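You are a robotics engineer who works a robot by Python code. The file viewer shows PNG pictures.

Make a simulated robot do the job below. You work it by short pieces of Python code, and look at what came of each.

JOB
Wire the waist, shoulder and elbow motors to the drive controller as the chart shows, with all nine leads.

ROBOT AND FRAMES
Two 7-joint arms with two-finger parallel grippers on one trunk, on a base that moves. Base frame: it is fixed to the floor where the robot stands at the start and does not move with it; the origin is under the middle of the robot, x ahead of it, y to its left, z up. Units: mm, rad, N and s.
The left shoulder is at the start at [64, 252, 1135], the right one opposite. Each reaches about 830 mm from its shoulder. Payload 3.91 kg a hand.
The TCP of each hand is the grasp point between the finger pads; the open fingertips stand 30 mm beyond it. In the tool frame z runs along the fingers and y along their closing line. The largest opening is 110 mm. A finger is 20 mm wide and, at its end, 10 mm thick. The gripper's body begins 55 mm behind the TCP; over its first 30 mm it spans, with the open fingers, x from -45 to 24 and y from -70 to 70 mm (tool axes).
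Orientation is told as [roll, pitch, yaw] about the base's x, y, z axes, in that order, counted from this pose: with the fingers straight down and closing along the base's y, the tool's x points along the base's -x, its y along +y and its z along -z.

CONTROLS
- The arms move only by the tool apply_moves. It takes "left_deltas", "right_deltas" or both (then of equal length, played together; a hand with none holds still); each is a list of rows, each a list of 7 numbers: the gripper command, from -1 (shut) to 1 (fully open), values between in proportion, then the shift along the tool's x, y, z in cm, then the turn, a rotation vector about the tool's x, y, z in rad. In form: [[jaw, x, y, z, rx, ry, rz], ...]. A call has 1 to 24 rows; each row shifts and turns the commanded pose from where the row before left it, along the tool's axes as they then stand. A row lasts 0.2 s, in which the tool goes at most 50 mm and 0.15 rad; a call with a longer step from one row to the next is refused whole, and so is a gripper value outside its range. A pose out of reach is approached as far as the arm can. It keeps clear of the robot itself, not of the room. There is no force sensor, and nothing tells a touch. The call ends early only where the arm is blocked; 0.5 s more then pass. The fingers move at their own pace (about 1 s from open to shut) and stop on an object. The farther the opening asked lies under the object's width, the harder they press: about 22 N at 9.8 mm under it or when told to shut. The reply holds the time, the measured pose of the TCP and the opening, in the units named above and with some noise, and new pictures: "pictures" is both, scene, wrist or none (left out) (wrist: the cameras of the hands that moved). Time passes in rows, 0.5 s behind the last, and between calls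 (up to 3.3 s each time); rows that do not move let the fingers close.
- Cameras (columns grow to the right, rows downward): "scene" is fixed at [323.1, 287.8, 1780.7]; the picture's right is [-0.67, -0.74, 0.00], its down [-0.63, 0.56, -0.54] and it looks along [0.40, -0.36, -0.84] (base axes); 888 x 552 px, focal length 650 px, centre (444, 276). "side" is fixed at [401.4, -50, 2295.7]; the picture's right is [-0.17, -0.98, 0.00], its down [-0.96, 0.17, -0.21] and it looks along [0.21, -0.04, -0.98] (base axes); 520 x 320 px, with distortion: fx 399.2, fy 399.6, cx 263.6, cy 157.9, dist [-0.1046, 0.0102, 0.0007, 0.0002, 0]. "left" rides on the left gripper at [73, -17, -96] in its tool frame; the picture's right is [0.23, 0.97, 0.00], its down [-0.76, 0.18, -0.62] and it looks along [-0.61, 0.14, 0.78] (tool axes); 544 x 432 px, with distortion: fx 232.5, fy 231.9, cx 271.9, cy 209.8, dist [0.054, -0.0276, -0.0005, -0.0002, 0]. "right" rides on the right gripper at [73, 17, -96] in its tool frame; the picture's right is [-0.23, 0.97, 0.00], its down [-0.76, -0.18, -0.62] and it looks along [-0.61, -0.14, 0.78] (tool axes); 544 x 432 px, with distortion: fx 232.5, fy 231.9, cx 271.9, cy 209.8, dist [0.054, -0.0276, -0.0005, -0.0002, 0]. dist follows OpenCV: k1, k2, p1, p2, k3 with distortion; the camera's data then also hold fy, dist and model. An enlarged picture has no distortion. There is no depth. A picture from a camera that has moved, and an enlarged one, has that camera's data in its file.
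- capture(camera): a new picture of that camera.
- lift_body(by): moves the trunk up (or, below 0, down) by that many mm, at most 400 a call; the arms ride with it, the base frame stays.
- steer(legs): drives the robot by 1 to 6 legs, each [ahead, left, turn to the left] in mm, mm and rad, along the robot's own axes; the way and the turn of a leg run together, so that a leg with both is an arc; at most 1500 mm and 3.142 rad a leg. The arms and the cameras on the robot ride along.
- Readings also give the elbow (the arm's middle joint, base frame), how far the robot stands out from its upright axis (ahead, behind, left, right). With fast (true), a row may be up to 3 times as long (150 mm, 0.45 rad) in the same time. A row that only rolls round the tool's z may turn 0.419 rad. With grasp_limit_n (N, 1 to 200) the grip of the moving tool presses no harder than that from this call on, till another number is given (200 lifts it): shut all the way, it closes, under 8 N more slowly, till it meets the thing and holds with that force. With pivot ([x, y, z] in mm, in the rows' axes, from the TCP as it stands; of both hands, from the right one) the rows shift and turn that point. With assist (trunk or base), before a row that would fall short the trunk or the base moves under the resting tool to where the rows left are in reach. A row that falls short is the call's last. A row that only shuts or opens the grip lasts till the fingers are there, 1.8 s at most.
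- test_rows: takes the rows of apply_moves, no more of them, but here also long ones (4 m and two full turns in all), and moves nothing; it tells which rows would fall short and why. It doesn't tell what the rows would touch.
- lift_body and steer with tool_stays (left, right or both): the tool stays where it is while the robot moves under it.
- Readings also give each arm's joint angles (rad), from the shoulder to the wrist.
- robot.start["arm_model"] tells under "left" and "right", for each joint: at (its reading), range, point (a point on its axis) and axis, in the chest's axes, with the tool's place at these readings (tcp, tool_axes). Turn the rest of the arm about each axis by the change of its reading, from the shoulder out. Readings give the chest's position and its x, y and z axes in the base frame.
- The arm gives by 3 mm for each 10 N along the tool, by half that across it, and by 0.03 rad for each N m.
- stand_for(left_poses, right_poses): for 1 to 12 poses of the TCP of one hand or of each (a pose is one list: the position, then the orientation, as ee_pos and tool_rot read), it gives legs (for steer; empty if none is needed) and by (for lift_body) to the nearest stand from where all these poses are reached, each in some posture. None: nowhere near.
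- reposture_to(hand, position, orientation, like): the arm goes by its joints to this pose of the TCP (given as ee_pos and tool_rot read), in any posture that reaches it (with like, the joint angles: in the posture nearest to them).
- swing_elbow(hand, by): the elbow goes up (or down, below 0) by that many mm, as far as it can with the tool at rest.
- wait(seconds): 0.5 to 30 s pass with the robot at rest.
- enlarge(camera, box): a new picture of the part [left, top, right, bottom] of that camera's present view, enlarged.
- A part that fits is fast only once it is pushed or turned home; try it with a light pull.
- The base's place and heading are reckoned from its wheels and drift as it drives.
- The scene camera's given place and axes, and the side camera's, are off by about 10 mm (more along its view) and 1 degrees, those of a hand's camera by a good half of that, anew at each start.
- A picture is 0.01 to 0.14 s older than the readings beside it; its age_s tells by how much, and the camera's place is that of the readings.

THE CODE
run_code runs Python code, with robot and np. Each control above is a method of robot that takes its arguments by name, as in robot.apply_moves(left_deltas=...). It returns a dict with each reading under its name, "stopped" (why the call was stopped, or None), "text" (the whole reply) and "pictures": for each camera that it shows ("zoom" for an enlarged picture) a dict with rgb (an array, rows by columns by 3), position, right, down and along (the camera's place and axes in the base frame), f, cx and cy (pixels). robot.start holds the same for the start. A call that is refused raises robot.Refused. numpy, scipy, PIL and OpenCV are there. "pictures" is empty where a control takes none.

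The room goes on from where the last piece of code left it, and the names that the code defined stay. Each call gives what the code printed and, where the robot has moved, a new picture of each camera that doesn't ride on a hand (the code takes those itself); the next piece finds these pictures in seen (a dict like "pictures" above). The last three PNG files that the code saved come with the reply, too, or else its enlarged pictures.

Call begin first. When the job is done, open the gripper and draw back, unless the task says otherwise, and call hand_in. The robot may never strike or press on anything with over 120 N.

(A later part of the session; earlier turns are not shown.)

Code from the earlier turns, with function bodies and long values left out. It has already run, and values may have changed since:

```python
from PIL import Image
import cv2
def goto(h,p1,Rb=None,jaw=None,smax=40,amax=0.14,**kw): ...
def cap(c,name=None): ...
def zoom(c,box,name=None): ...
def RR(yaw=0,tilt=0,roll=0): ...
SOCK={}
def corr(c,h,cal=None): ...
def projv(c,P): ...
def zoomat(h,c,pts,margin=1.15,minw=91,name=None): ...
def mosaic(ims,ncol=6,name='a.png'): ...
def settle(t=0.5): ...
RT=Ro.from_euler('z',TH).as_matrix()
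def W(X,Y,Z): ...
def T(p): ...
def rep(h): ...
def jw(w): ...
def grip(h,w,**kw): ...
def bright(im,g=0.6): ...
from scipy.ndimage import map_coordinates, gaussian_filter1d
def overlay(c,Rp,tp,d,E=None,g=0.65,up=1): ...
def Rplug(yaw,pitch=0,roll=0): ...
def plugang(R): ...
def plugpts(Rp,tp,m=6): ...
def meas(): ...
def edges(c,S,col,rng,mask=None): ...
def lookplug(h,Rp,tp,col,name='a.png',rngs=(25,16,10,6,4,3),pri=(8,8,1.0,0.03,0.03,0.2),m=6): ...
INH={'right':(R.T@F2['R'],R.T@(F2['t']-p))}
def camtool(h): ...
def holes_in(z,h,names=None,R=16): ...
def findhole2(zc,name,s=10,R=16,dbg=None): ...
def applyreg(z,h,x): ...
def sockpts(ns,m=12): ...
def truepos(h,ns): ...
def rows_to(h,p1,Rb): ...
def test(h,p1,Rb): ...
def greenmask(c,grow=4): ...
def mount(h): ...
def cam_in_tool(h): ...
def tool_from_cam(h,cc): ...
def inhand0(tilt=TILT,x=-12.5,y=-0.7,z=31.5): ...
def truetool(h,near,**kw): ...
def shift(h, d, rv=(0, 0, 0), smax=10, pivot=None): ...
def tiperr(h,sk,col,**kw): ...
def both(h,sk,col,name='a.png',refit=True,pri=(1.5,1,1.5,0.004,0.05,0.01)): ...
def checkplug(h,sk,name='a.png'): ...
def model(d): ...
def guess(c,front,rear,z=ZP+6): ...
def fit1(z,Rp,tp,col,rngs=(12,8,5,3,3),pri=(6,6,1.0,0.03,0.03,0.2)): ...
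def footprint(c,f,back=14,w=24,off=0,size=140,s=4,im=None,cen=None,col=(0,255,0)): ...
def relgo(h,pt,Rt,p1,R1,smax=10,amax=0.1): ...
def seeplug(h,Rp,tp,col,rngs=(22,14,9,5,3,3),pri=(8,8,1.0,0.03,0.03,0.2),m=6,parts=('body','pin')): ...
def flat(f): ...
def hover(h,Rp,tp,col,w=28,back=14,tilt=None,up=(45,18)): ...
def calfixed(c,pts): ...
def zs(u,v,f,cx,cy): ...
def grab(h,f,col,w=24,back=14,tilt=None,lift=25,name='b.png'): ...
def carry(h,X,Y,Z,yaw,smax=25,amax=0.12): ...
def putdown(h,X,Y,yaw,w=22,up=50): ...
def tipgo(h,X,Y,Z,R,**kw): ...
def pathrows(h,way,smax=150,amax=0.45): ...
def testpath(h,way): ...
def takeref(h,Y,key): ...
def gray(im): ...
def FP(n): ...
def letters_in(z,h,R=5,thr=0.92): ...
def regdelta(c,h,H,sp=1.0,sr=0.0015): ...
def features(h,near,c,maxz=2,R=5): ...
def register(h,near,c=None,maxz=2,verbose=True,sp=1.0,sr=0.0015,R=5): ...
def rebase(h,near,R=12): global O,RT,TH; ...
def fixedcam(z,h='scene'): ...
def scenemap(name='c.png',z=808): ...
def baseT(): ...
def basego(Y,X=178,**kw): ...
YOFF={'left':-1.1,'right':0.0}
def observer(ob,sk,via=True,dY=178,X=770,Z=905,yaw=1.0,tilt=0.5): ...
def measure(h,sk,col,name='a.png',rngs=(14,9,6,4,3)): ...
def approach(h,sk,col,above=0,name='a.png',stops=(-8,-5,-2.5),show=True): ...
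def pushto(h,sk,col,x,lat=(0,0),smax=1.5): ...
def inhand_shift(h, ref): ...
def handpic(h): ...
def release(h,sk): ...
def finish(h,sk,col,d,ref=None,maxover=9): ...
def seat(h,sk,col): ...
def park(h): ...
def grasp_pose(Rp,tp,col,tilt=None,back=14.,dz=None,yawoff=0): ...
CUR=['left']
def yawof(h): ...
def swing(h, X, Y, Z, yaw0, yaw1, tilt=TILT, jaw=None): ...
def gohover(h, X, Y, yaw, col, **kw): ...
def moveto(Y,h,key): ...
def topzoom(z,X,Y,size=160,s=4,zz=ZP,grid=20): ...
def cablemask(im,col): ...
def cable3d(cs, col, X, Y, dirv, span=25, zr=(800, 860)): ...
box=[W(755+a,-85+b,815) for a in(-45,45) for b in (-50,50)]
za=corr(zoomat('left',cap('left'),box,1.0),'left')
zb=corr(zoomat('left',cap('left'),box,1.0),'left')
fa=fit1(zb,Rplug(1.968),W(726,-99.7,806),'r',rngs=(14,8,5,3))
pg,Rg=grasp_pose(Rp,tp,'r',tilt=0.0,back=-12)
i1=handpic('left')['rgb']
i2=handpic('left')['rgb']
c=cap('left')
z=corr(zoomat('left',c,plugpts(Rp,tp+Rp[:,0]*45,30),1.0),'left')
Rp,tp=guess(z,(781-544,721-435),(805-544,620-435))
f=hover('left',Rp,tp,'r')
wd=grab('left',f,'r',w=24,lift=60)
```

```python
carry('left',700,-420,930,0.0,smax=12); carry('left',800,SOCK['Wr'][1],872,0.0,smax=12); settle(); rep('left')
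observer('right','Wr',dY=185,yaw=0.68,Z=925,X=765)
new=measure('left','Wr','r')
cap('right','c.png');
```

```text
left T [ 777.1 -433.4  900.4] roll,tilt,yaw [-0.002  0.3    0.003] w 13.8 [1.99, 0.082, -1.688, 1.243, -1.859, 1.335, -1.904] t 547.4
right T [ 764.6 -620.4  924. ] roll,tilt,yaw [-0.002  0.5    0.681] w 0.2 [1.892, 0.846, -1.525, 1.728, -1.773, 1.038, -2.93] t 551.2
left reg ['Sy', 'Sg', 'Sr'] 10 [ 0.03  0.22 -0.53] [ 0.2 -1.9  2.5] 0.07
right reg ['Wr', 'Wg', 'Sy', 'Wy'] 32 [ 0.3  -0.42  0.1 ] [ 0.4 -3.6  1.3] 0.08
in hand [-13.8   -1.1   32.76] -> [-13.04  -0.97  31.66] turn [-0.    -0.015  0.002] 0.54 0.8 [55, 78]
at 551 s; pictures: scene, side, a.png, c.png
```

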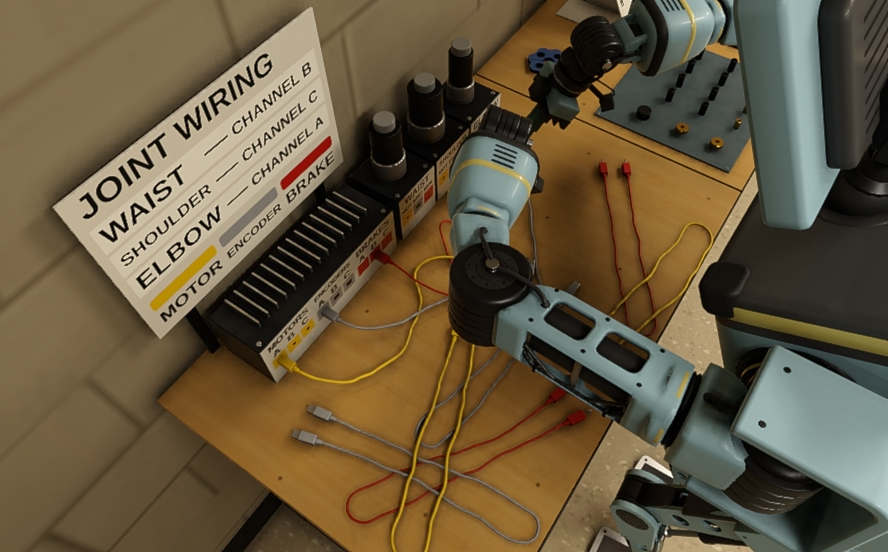

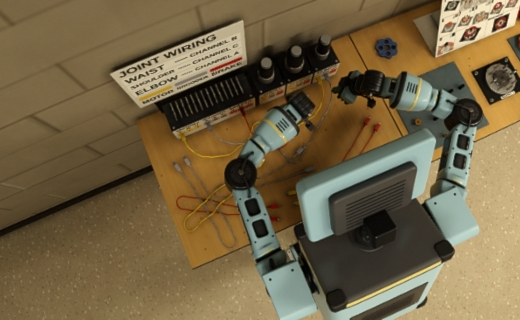

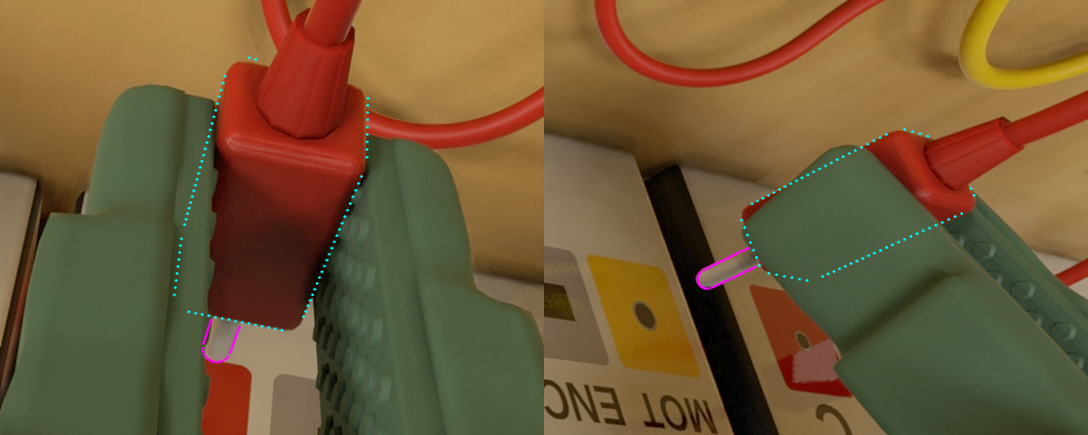

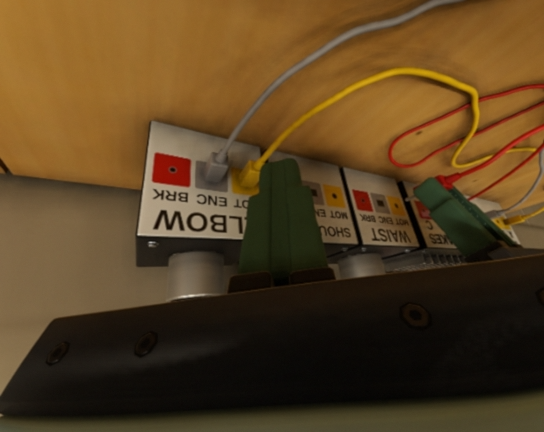

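```python
def plugin(h,sk,above=0,name='a.png'):
    col=sk[1]; ob='left' if h=='right' else 'right'
    tip=approach(h,sk,col,above=above,name=name)
    if np.abs(tip[1:]).max()>0.75: print('CHECK ALIGNMENT'); return False
    if np.abs(tip[1:]).max()>0.35: shift(h,[0,-0.6*tip[1],-0.6*tip[2]])
    if not seat(h,sk,col): return False
    release(h,sk); checkplug(ob,sk,'b.png'); return True
INH['left']=new
if plugin('left','Wr'):
    park('right'); park('left'); scenemap('c.png')
```

```text
start [-50.89   0.09  23.88] [-0.002 -0.014  0.004]
-12.0 [-12.23  -0.61   0.36] [ 0.002  0.001 -0.004]
-8 [-7.6   0.43 -0.58] [ 0.001  0.    -0.004]
-5 [-4.9  -0.16  0.42] [ 0.001  0.002 -0.005]
left reg ['Sy', 'Sg'] 7 [-0.18 -0.63  0.03] [-0.8 -1.8  1.7] 0.1
right reg ['Wr', 'Sy', 'Cr'] 21 [ 0.07 -0.28  0.3 ] [-0.1 -3.2  0.5] 0.08
by holder: tip [-2.45  0.29 -0.5 ] [ 0.002  0.001 -0.005]
by fit:    tip [-1.96  0.61 -0.78] [0.002 0.01  0.002] 0.66 0.74
CHECK ALIGNMENT
at 556 s; pictures: scene, side, a.png
```

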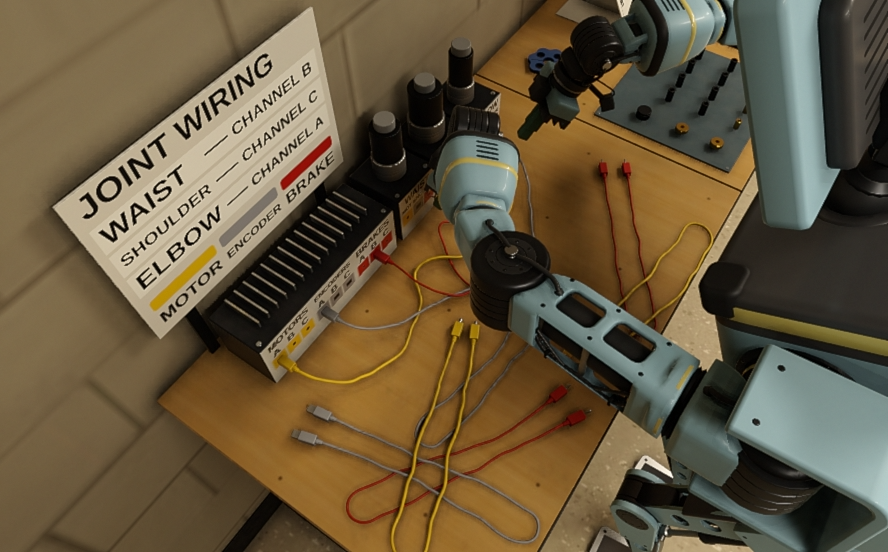

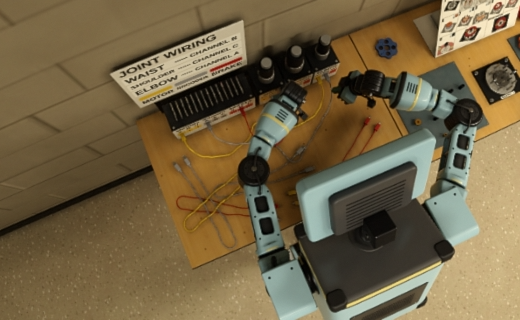

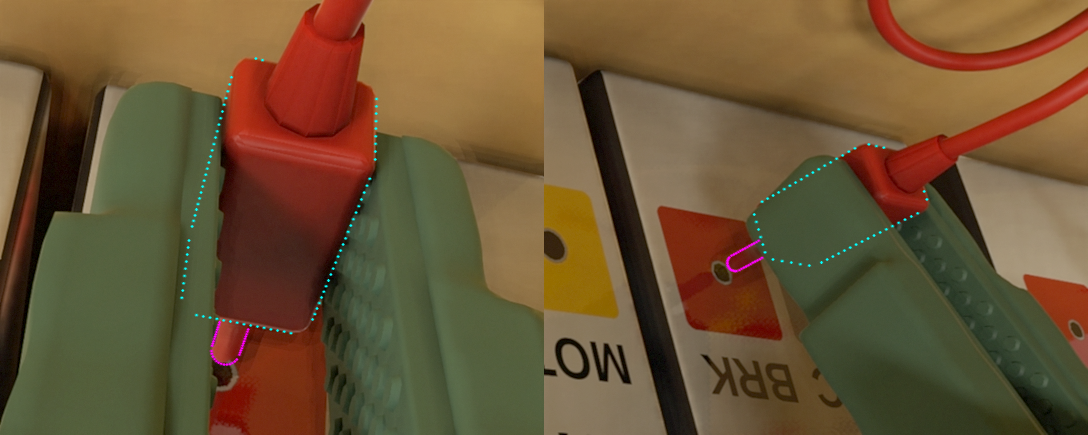

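```python
shift('left',[0,-0.25,0.35])
if seat('left','Wr','r'):
    release('left','Wr'); checkplug('right','Wr','b.png')
    park('right'); park('left'); scenemap('c.png')
```

```text
cmd 4.0 [ 3.32 -0.13  0.12] [ 0.001  0.    -0.004] 13.8
slip (array([0., 0.]), 1.0)
cmd 14.0 [ 9.92 -0.11  0.14] [-0.     0.012 -0.004] 13.8
cmd 17.0 [12.66 -0.11  0.07] [ 0.001  0.01  -0.003] 13.8
cmd 18.4 [13.93 -0.12  0.06] [ 0.001  0.012 -0.004] 13.8
cmd 19.8 [13.97 -0.12  0.02] [ 0.002  0.014 -0.004] 13.8
slip (array([0., 0.]), 0.99)
cmd 12.0 [13.96 -0.09  0.1 ] [-0.002 -0.004 -0.006] 13.8
slip (array([0., 0.]), 1.0)
cmd 14.5 [13.99 -0.08  0.08] [-0.001 -0.001 -0.005] 13.8
right reg ['Wg', 'Sy', 'Wy'] 23 [-0.72 -0.    0.45] [-1.  -2.7 -0.1] 0.09
Wr offset [0.33 0.05 0.15] [-0.002  0.006  0.01 ] 0.13 0.8
at 578 s; pictures: scene, side, b.png, c.png
```

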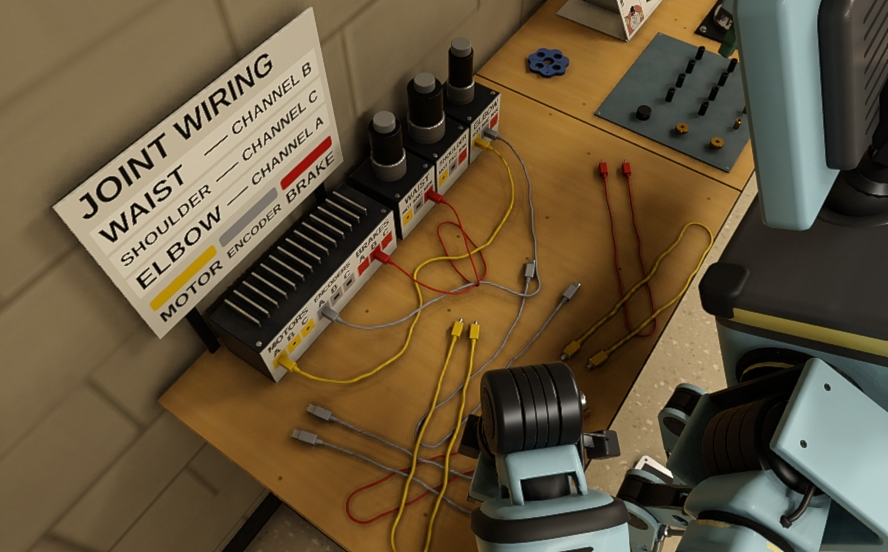

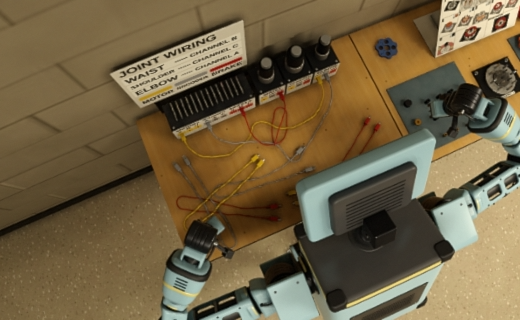

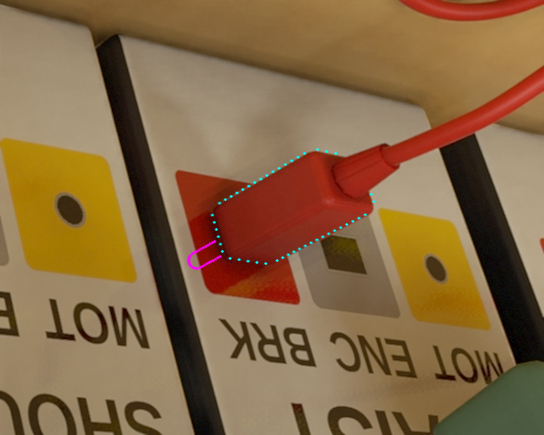

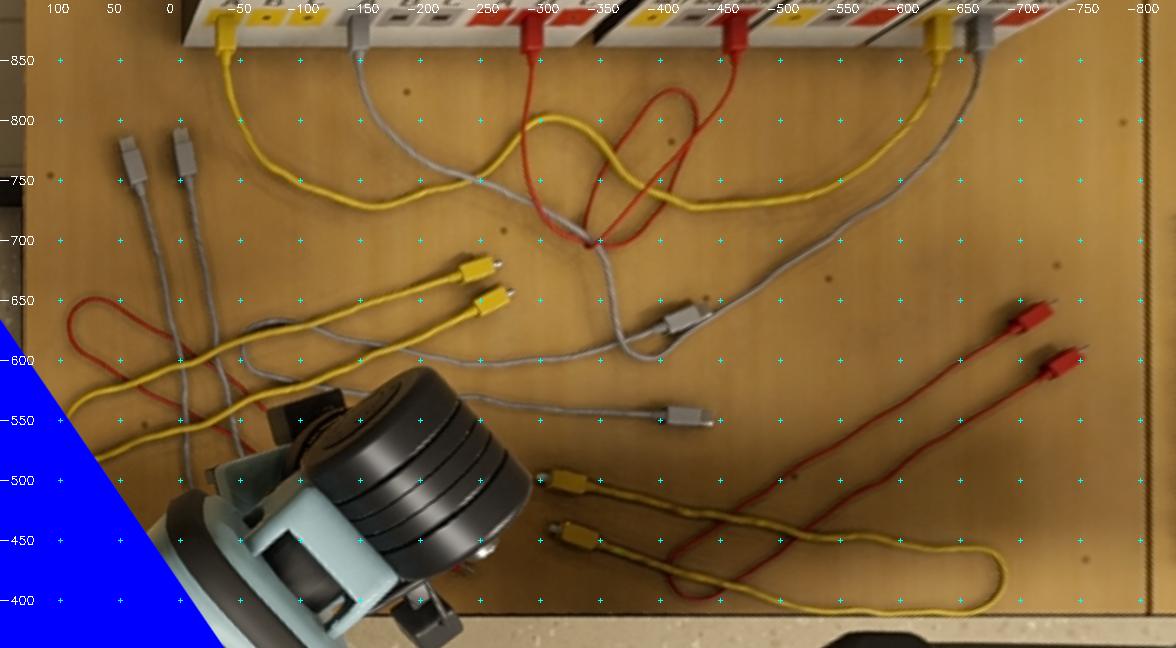

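```python
f=gohover('right',633,-419,-1.22,'g',up=(45,25))
c=cap('right'); z=corr(zoomat('right',c,plugpts(f['R'],f['t'],35),1.0),'right')
mosaic([footprint(z,f,w=18.5,size=130),bright(z['rgb'])],2,'b.png')
```

```text
plug [ 638.1 -429.1  805.9] [-1.195  0.015  0.014] 0.3 0.92 154
plug [ 639.1 -426.2  806.2] [-1.198 -0.004  0.004] 0.22 0.85 151
right T [ 629.4 -406.6  857.5] roll,tilt,yaw [ 0.001  0.301 -1.195] w 30.1 [1.983, 0.044, -1.82, 1.587, -1.744, 1.597, -0.398] t 584.1
at 584 s; pictures: scene, side, a.png, b.png
```

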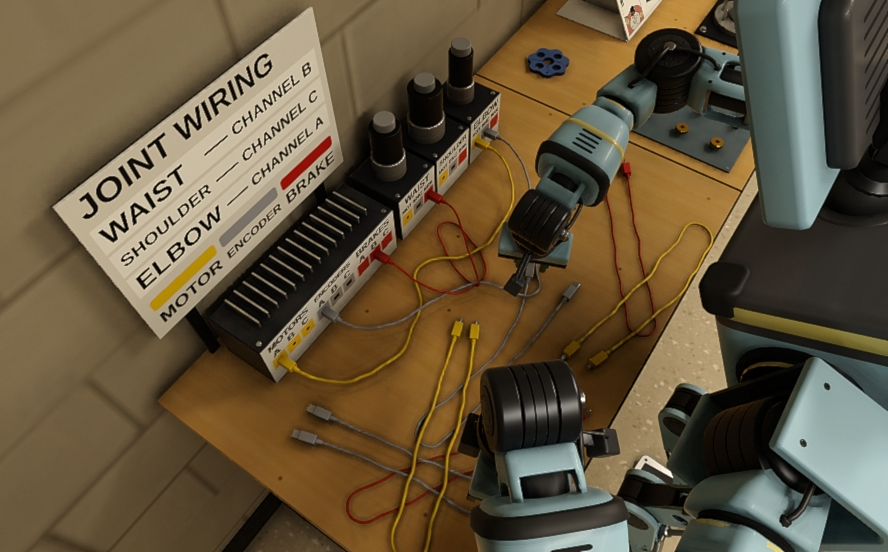

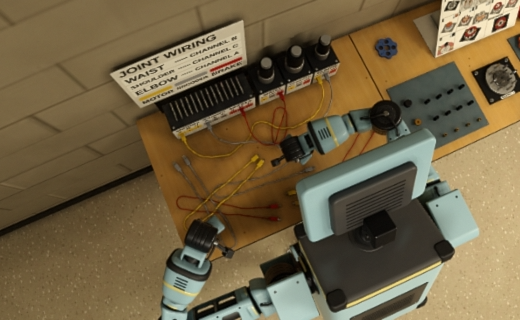

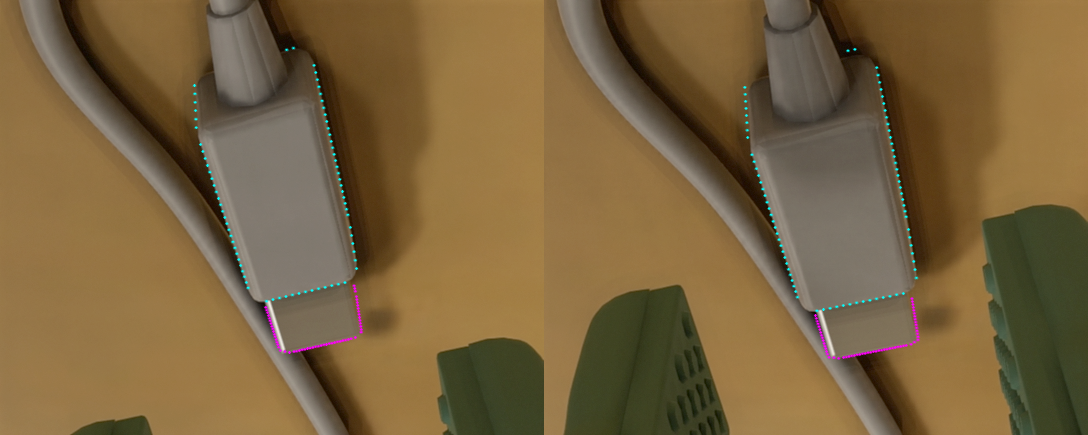

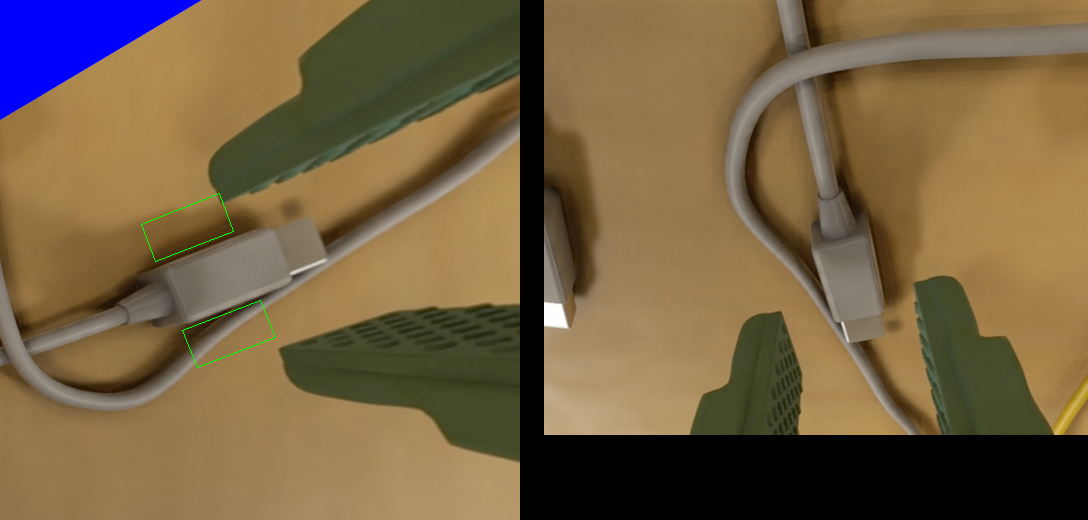

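```python
Rp,tp=flat(f); pg,Rg=grasp_pose(Rp,tp,'g',tilt=0.0,back=15,dz=0.3)
relgo('right',f['pt'],f['Rt'],pg+[0,0,18],Rg); settle()
f=seeplug('right',Rp,tp,'g',rngs=(14,9,5,3))
Rp,tp=flat(f); pg,Rg=grasp_pose(Rp,tp,'g',tilt=0.0,back=15,dz=0.3)
grip('right',21); relgo('right',f['pt'],f['Rt'],pg,Rg,smax=5); settle(); i1=handpic('right')['rgb']
wd=grip('right',0); settle(); print(wd); INH['right']=(Rg.T@Rp,Rg.T@(tp-pg))
shift('right',[0,0,14],smax=5); settle(); i2=cap('right')['rgb']
if 12<wd<16:
    carry('right',583,-436,820,-1.55,smax=8); settle(); i3=cap('right')['rgb']
    putdown('right',583,-436,-1.55); settle()
mosaic([bright(i1),i2,i3,cap('right')['rgb']],2)
```

```text
plug [ 638.3 -428.   805.8] [-1.195  0.02   0.012] 0.22 0.93 158
14.0
at 597 s; pictures: scene, side, a.png
```

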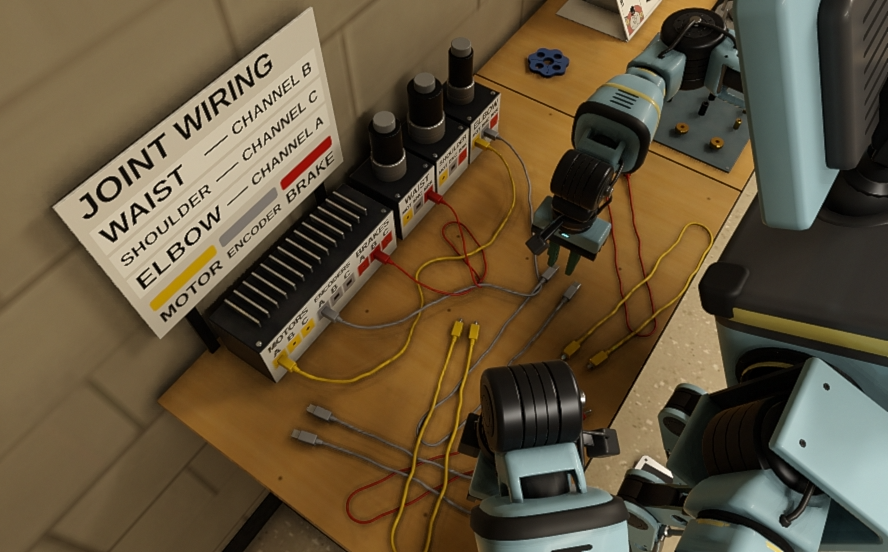

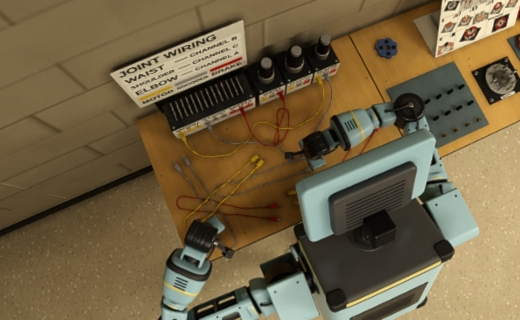

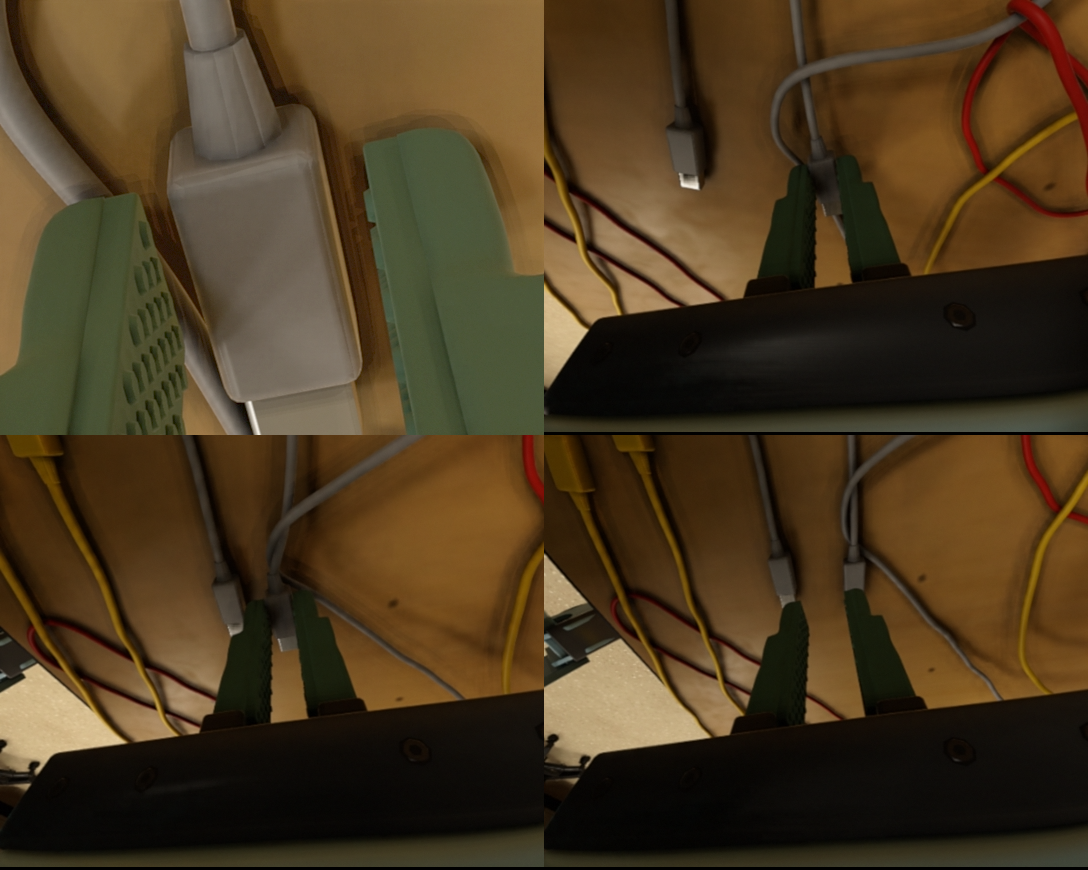

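```python
park('right')
moveto(-135,'right','Wy'); print(baseT())
print(testpath('right',[(W(760,-120,950),RR(0,0.3)),(W(845,-93,877),RR(0,0.3))]))
f=gohover('right',650,-261,-1.13,'y')
c=cap('right'); z=corr(zoomat('right',c,plugpts(f['R'],f['t'],35),1.0),'right')
Image.fromarray(footprint(z,f,w=20,size=130)).save('b.png')
```

```text
base (array([ 177.578, -133.543]), np.float64(-0.025159565064392708))
right reg ['Wy', 'Wg', 'Cr', 'Sy', 'Bg', 'Sg'] 29 [-1.33 -4.46 -0.74] [ 0.3 -2.4  5. ] 0.09
rebase [0.4 3.3] -0.0054 dz 0.6 35 res 0.03575733107420028
right reg ['Wy', 'Wg', 'Cr', 'Sy', 'Bg'] 24 [-0.02  0.19 -0.62] [ 0.2 -2.1 -0.5] 0.09
(array([ 175.085, -140.082]), np.float64(-0.019709956721039118))
every row is in reach
plug [ 654.6 -270.   806.3] [-1.151 -0.004  0.036] 0.15 0.92 121
plug [ 655.2 -271.4  806.1] [-1.161 -0.005  0.015] 0.48 1.0 116
right T [ 643.7 -250.1  851. ] roll,tilt,yaw [-0.001  0.299 -1.154] w 29.3 [1.923, 0.37, -1.772, 1.794, -1.881, 1.616, -0.543] t 612.5
at 613 s; pictures: scene, side, a.png, b.png
```

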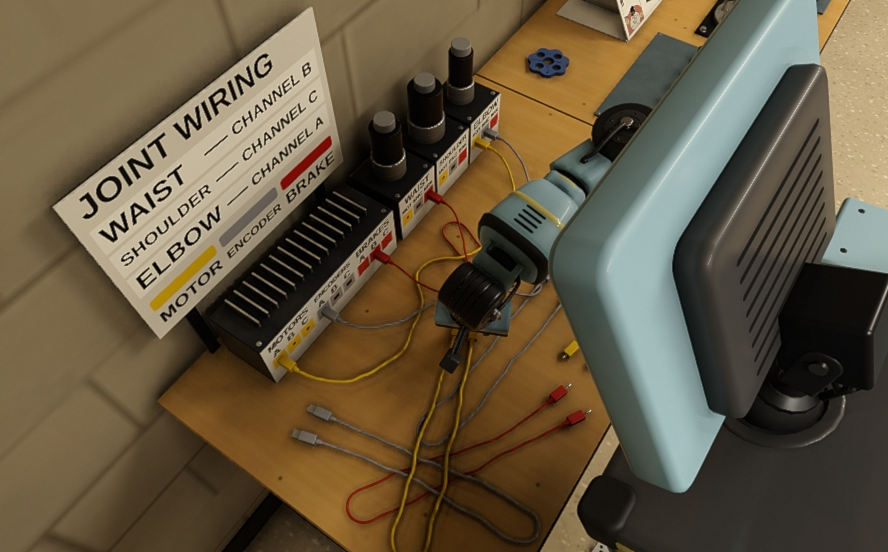

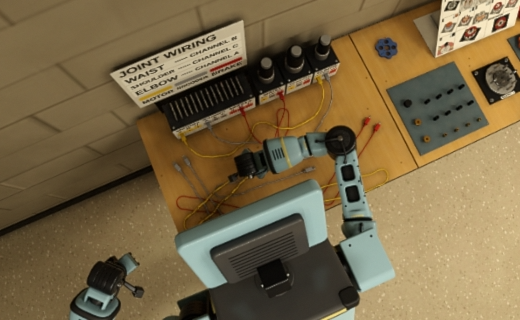

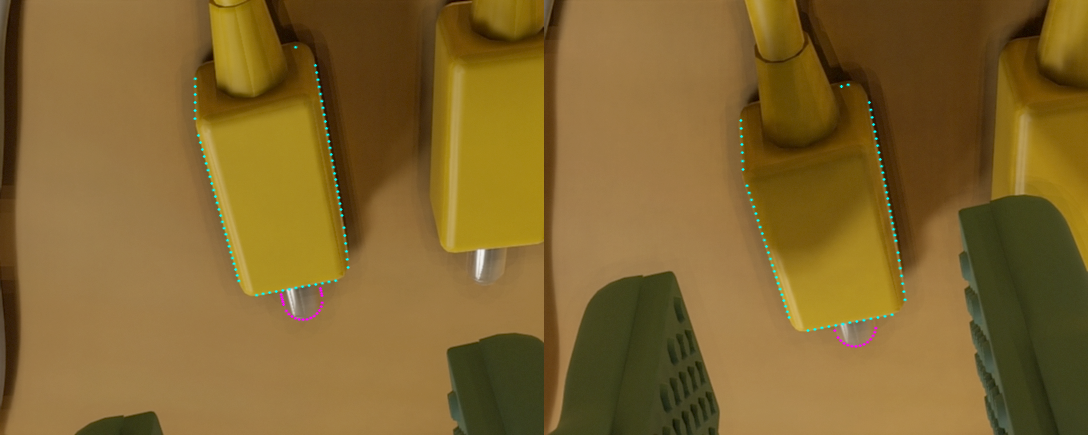

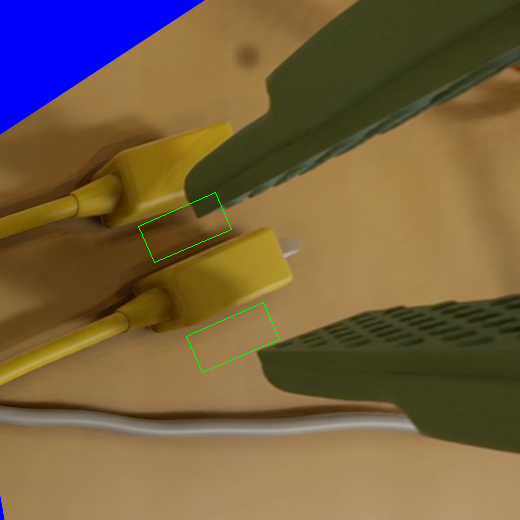

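```python
wd=grab('right',f,'y',w=18.5,lift=70)
if 12<wd<16:
    carry('right',690,-380,940,-0.8,smax=20); carry('right',770,-480,915,0.0,smax=15); carry('right',800,SOCK['Sy'][1],875,0.0,smax=12); settle(); rep('right')
    goto('left',W(650,-100,1020),RR(-0.3,0.4)); observer('left','Sy',dY=190,yaw=0.9,Z=925,X=765)
    new=measure('right','Sy','y')
    cap('left','c.png')
```

```text
right T [ 645.5 -249.5  833.6] roll,tilt,yaw [-0.002  0.3   -1.163] w 13.9 [1.897, 0.361, -1.789, 1.768, -1.908, 1.595, -0.539] t 615.7
right T [ 776.7 -481.5  900.7] roll,tilt,yaw [-0.002  0.299 -0.006] w 13.9 [2.028, 0.904, -1.7, 1.564, -1.77, 1.197, -2.447] t 623.7
left T [ 764.8 -290.5  924.6] roll,tilt,yaw [-0.001  0.506 -0.9  ] w 0.2 [1.937, -0.052, -1.566, 1.14, -1.838, 1.058, -2.782] t 630.2
right reg ['Wg', 'Wy'] 16 [-0.82  0.33 -0.7 ] [ 1.1 -0.6 -1.3] 0.04
left reg ['Sy', 'Sg', 'Cr', 'Ar'] 19 [-0.42  0.34 -1.31] [ 1.2 -2.3  0.8] 0.08
in hand [-13.8    0.    32.76] -> [-12.96  -0.03  32.73] turn [-0.001 -0.011 -0.004] 0.46 0.87 [57, 52]
at 630 s; pictures: scene, side, b.png, a.png, c.png
```

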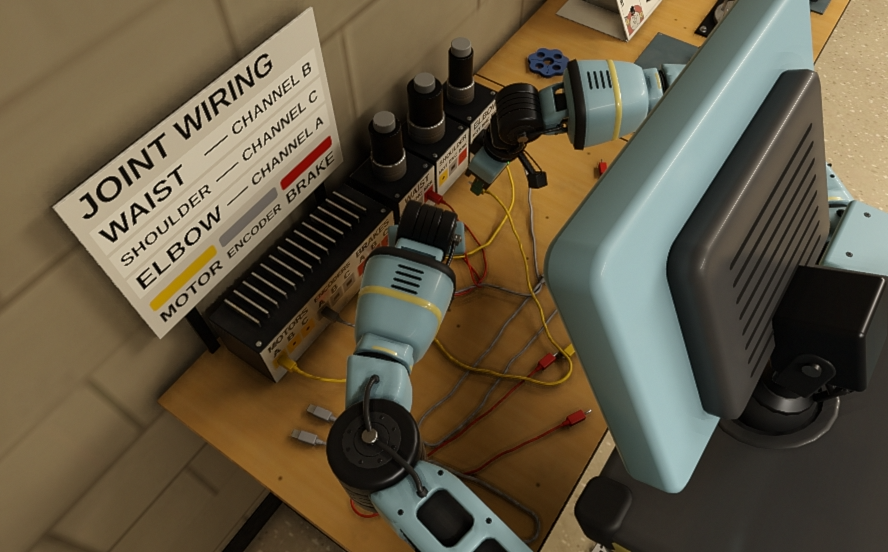

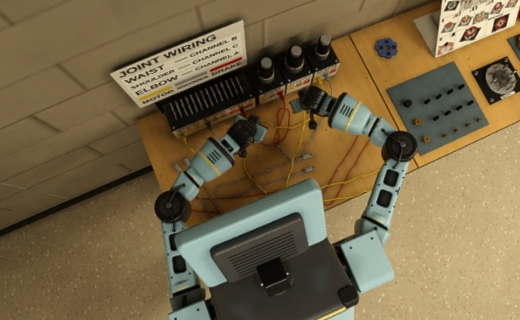

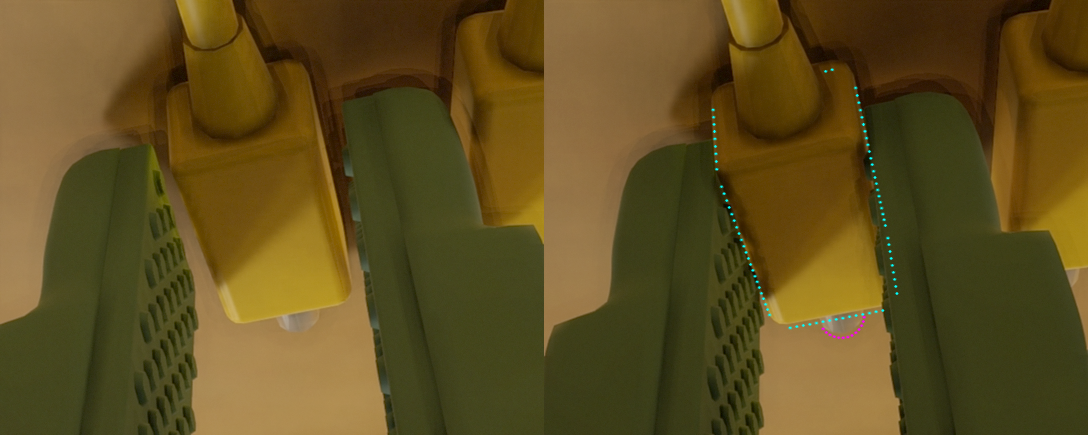

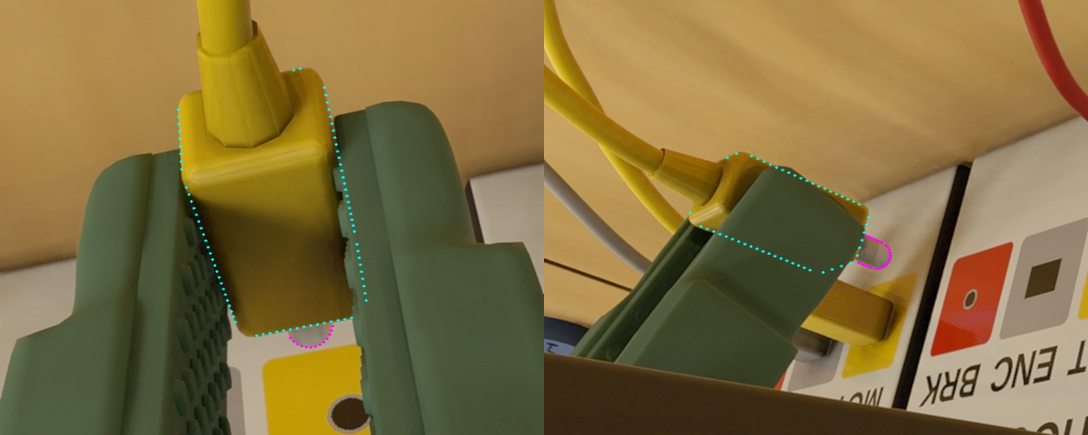

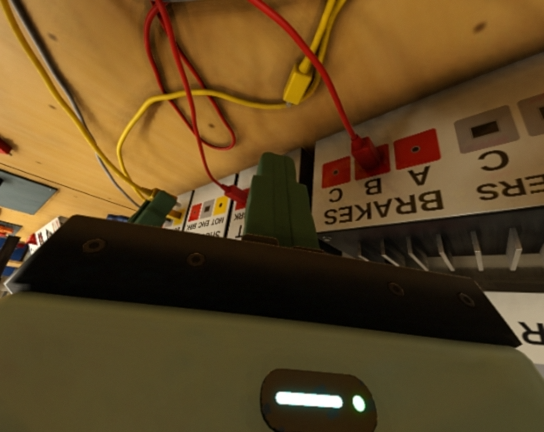

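```python
INH['right']=new
z1=zoom('left',[220,0,400,143])
goto('left',W(700,-230,980),RR(-0.3,0.1),jaw=1.0); settle(); c=cap('left')
z=corr(zoomat('left',c,[W(760+a,-290+b,806) for a in(-90,90) for b in (-90,90)],1.0),'left')
mosaic([bright(z1['rgb']),topzoom(z,760,-290,size=200,s=3),bright(z['rgb'])],3)
```

```text
at 632 s; pictures: scene, side, a.png
```

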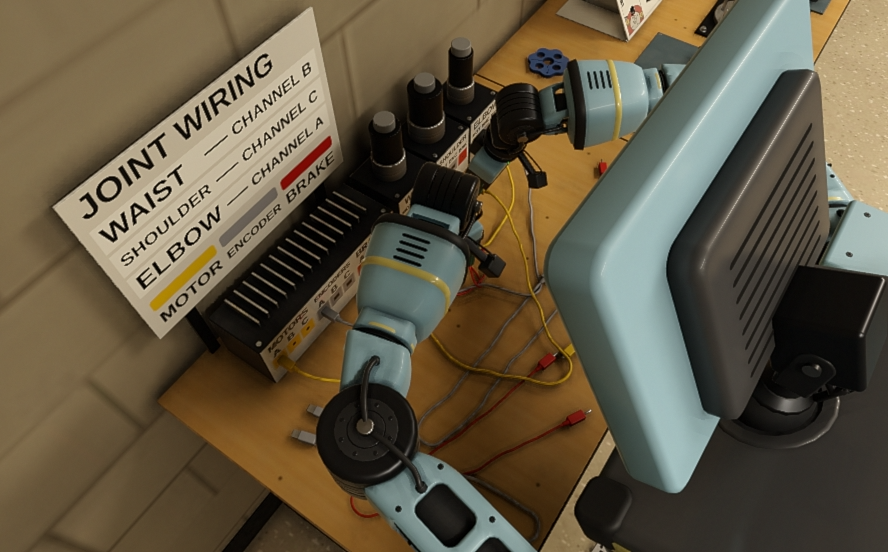

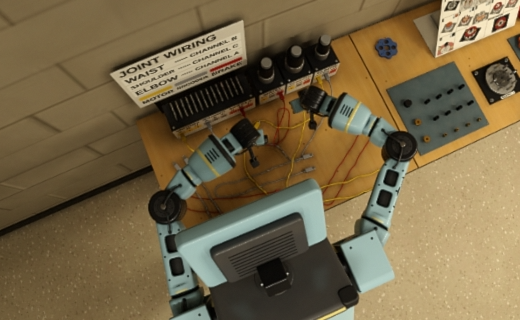

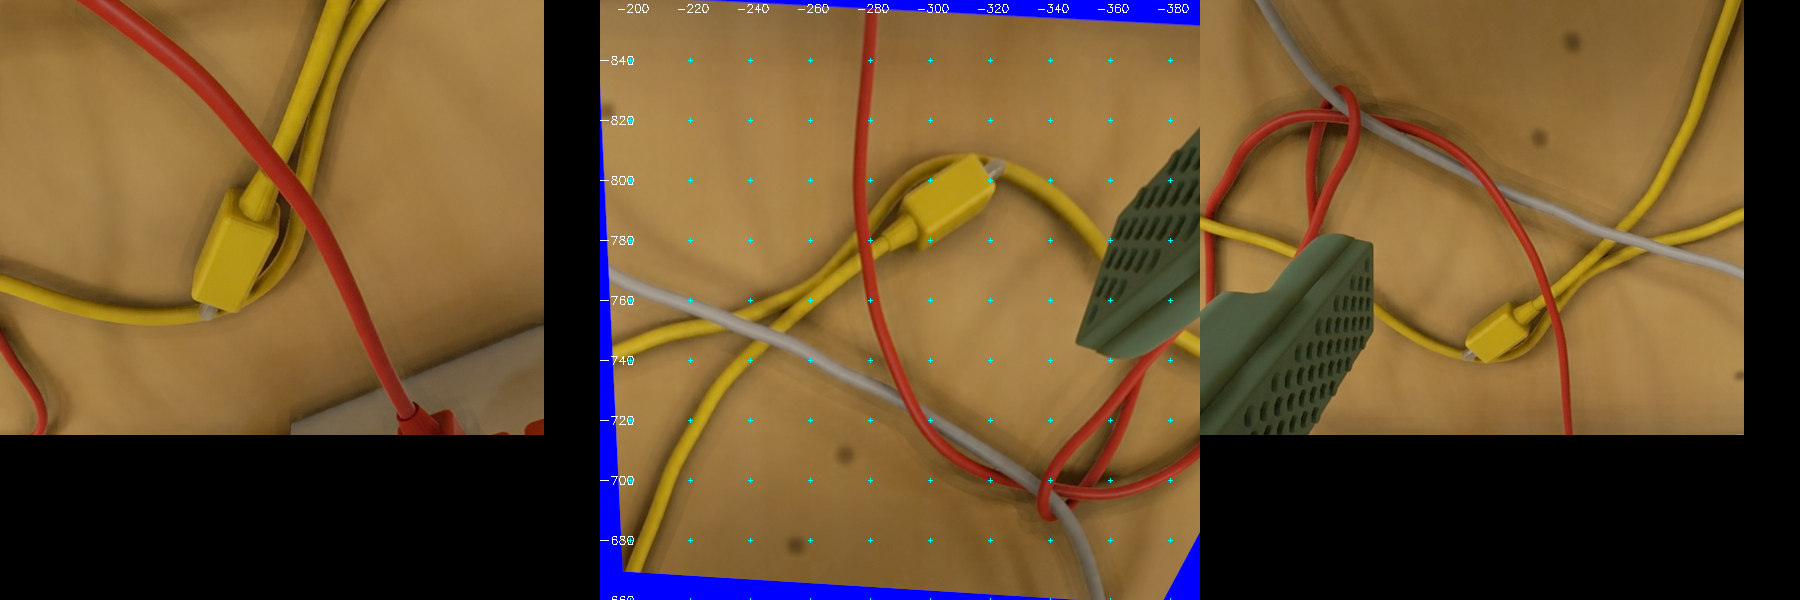

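```python
observer('left','Sy',dY=190,yaw=0.9,Z=925,X=765)
ok=plugin('right','Sy')
```

```text
left T [ 764.2 -291.7  924.7] roll,tilt,yaw [-0.001  0.498 -0.897] w 0.0 [1.936, -0.063, -1.555, 1.124, -1.836, 1.073, -2.793] t 636.8
start [-56.48   0.59  24.34] [-0.003 -0.008 -0.006]
-12.0 [-12.65   0.66   0.03] [-0.001 -0.002  0.003]
-8 [-8.13  0.2  -0.13] [-0.001 -0.002  0.003]
-5 [-4.5   0.15 -0.23] [-0.003 -0.002  0.001]
right reg ['Wg'] 8 [-1.04 -0.5  -0.12] [-1.  -1.1 -1.5] 0.07
left reg ['Cr', 'Ar'] 12 [ 1.33 -0.35 -0.11] [ 0.9 -2.1 -1.1] 0.05
by holder: tip [-3.08  0.04  0.67] [-0.002 -0.003  0.003]
by fit:    tip [-3.13  0.14  0.99] [-0.002 -0.008  0.006] 0.6 0.83
CHECK ALIGNMENT
at 642 s; pictures: scene, side, a.png
```

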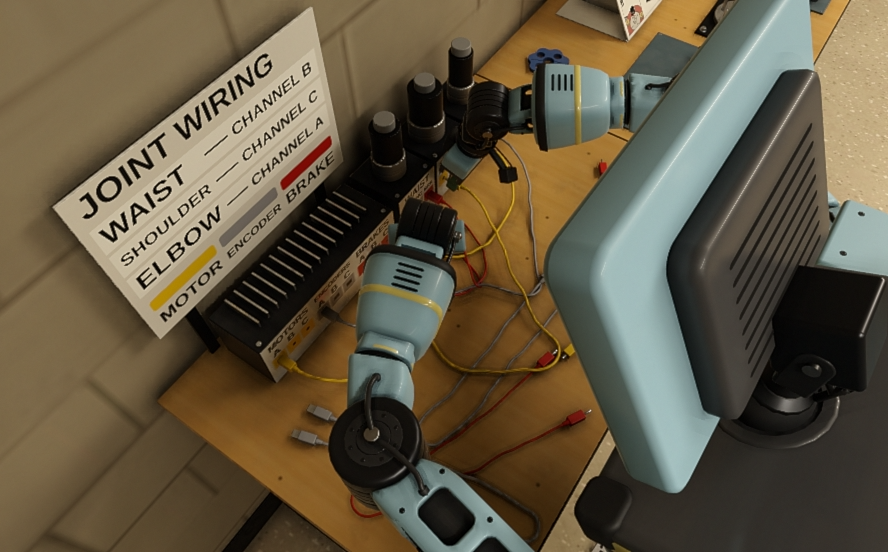

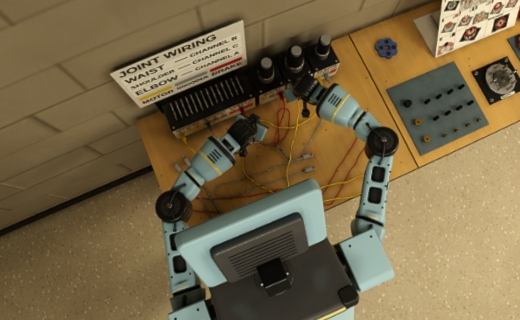

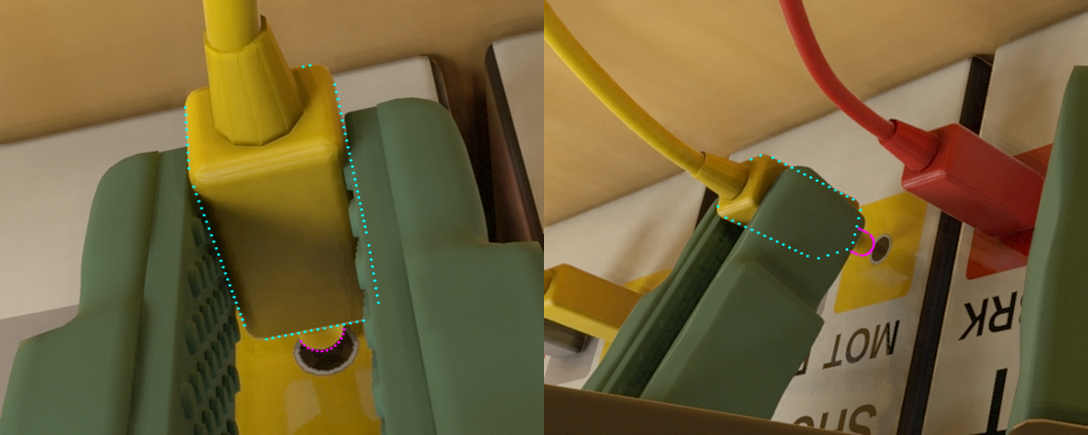

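```python
def plugin(h,sk,above=0,name='a.png'):
    col=sk[1]; ob='left' if h=='right' else 'right'
    tip=approach(h,sk,col,above=above,name=name)
    if np.abs(tip[1:]).max()>1.1: print('CHECK ALIGNMENT'); return False
    if np.abs(tip[1:]).max()>0.3: shift(h,[0,-0.5*tip[1],-0.5*tip[2]])
    if not seat(h,sk,col): return False
    release(h,sk); checkplug(ob,sk,'b.png'); return True
shift('right',[0,0,-0.5])
if seat('right','Sy','y'):
    release('right','Sy'); checkplug('left','Sy','b.png')
    park('right')
    goto('left',W(690,-230,990),RR(-0.3,0.1),jaw=1.0); goto('left',W(620,-220,1000),RR(0,0.0)); settle(); c=cap('left','c.png')
    z=corr(zoomat('left',c,[W(720+a,-240+b,806) for a in(-130,130) for b in (-130,130)],1.0),'left')
    mosaic([topzoom(z,720,-240,size=280,s=2.5,grid=40)],1)
```

```text
cmd 4.0 [1.94 0.02 0.26] [-0.002  0.002  0.001] 13.9
slip (array([0., 0.]), 1.0)
cmd 9.4 [4.87 0.07 0.14] [-0.004  0.007 -0.   ] 13.9
cmd 12.4 [9.16 0.16 0.  ] [-0.002  0.006  0.001] 13.9
cmd 13.8 [9.42 0.12 0.05] [-0.002  0.008  0.002] 13.9
slip (array([0., 0.]), 1.0)
cmd 7.4 [9.6  0.24 0.01] [-0.002 -0.006  0.003] 13.9
slip (array([0., 0.]), 1.0)
cmd 9.9 [9.4  0.13 0.12] [-0.003 -0.004  0.002] 13.9
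left reg ['Sg', 'Cr', 'Ar'] 19 [ 1.01 -0.48 -0.19] [ 1.3 -2.9 -0.3] 0.07
Sy offset [0.06 0.01 0.05] [ 0.005  0.003 -0.024] 0.39 0.84
at 661 s; pictures: scene, side, b.png, c.png, a.png
```

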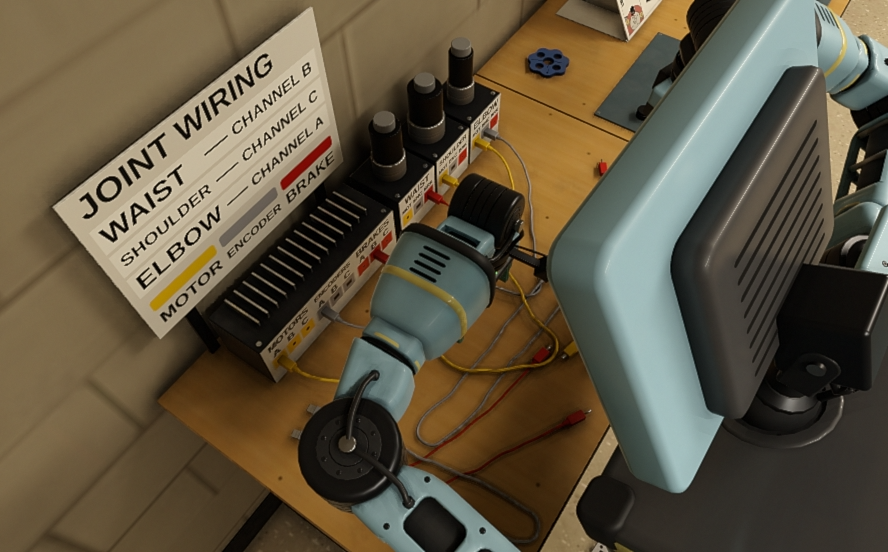

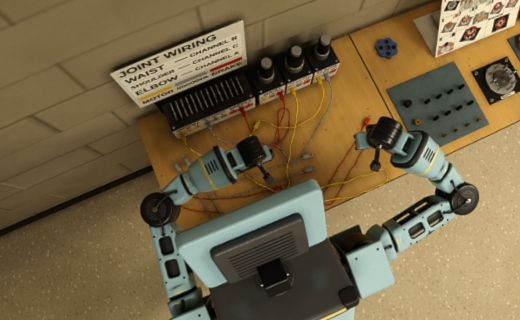

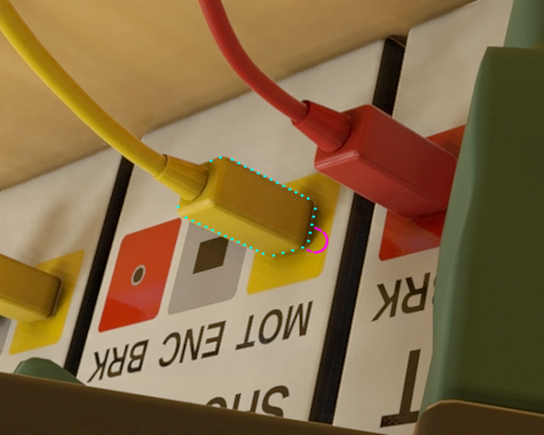

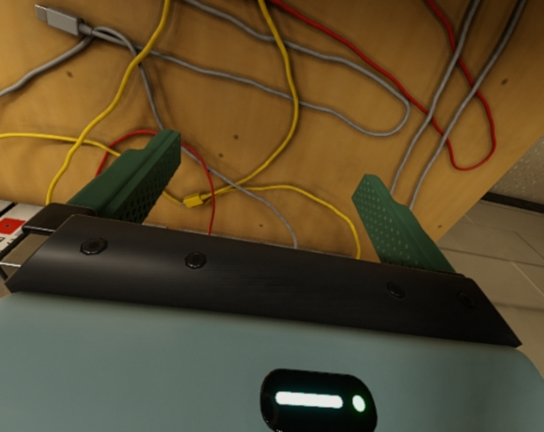

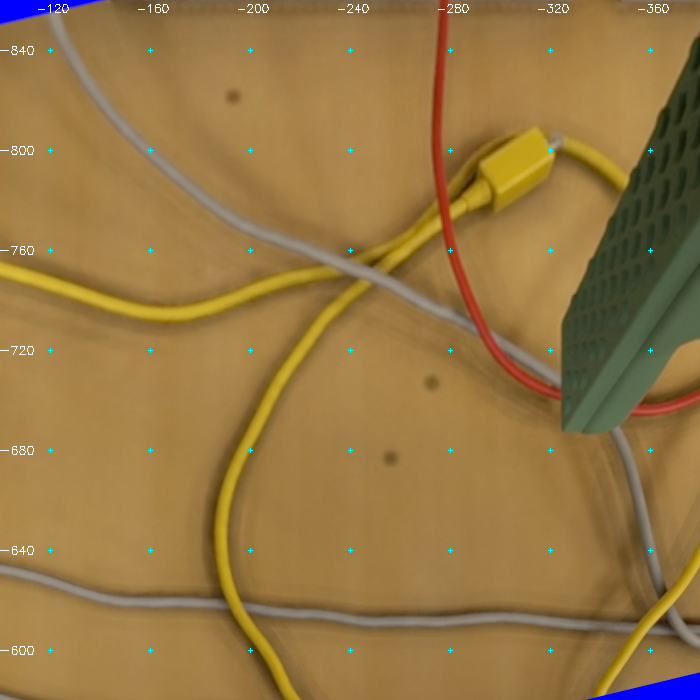

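```python
Rk=RR(-0.55,0.0)
tipgo('left',712,-214,870,Rk,jaw=jw(22)); tipgo('left',712,-214,835,Rk); settle()
c=cap('left'); zc=corr(c,'left')
z=corr(zoomat('left',c,[W(712+a,-214+b,806) for a in(-30,30) for b in (-30,30)],1.0),'left')
P,sc=cable3d([z],'y',712,-214,(0.85,-0.52),zr=(804,805)); print(P,sc)
pt,Rt=tool_from_cam('left',z)
relgo('left',pt,Rt,W(P[0],P[1],801.6)-Rk@[0,YOFF['left'],30],Rk,smax=8); settle(); i1=bright(handpic('left')['rgb'])
wd=grip('left',0); print(wd); settle(); i2=bright(handpic('left')['rgb'])
shift('left',[-25,22,3],smax=6); shift('left',[-45,50,0],smax=6); settle(); i3=cap('left')['rgb']
mosaic([topzoom(z,712,-214,size=100),i1,i2,i3],2)
```

```text
[ 712.3 -213.6  804. ] 10.9
4.1
at 672 s; pictures: scene, side, a.png
```

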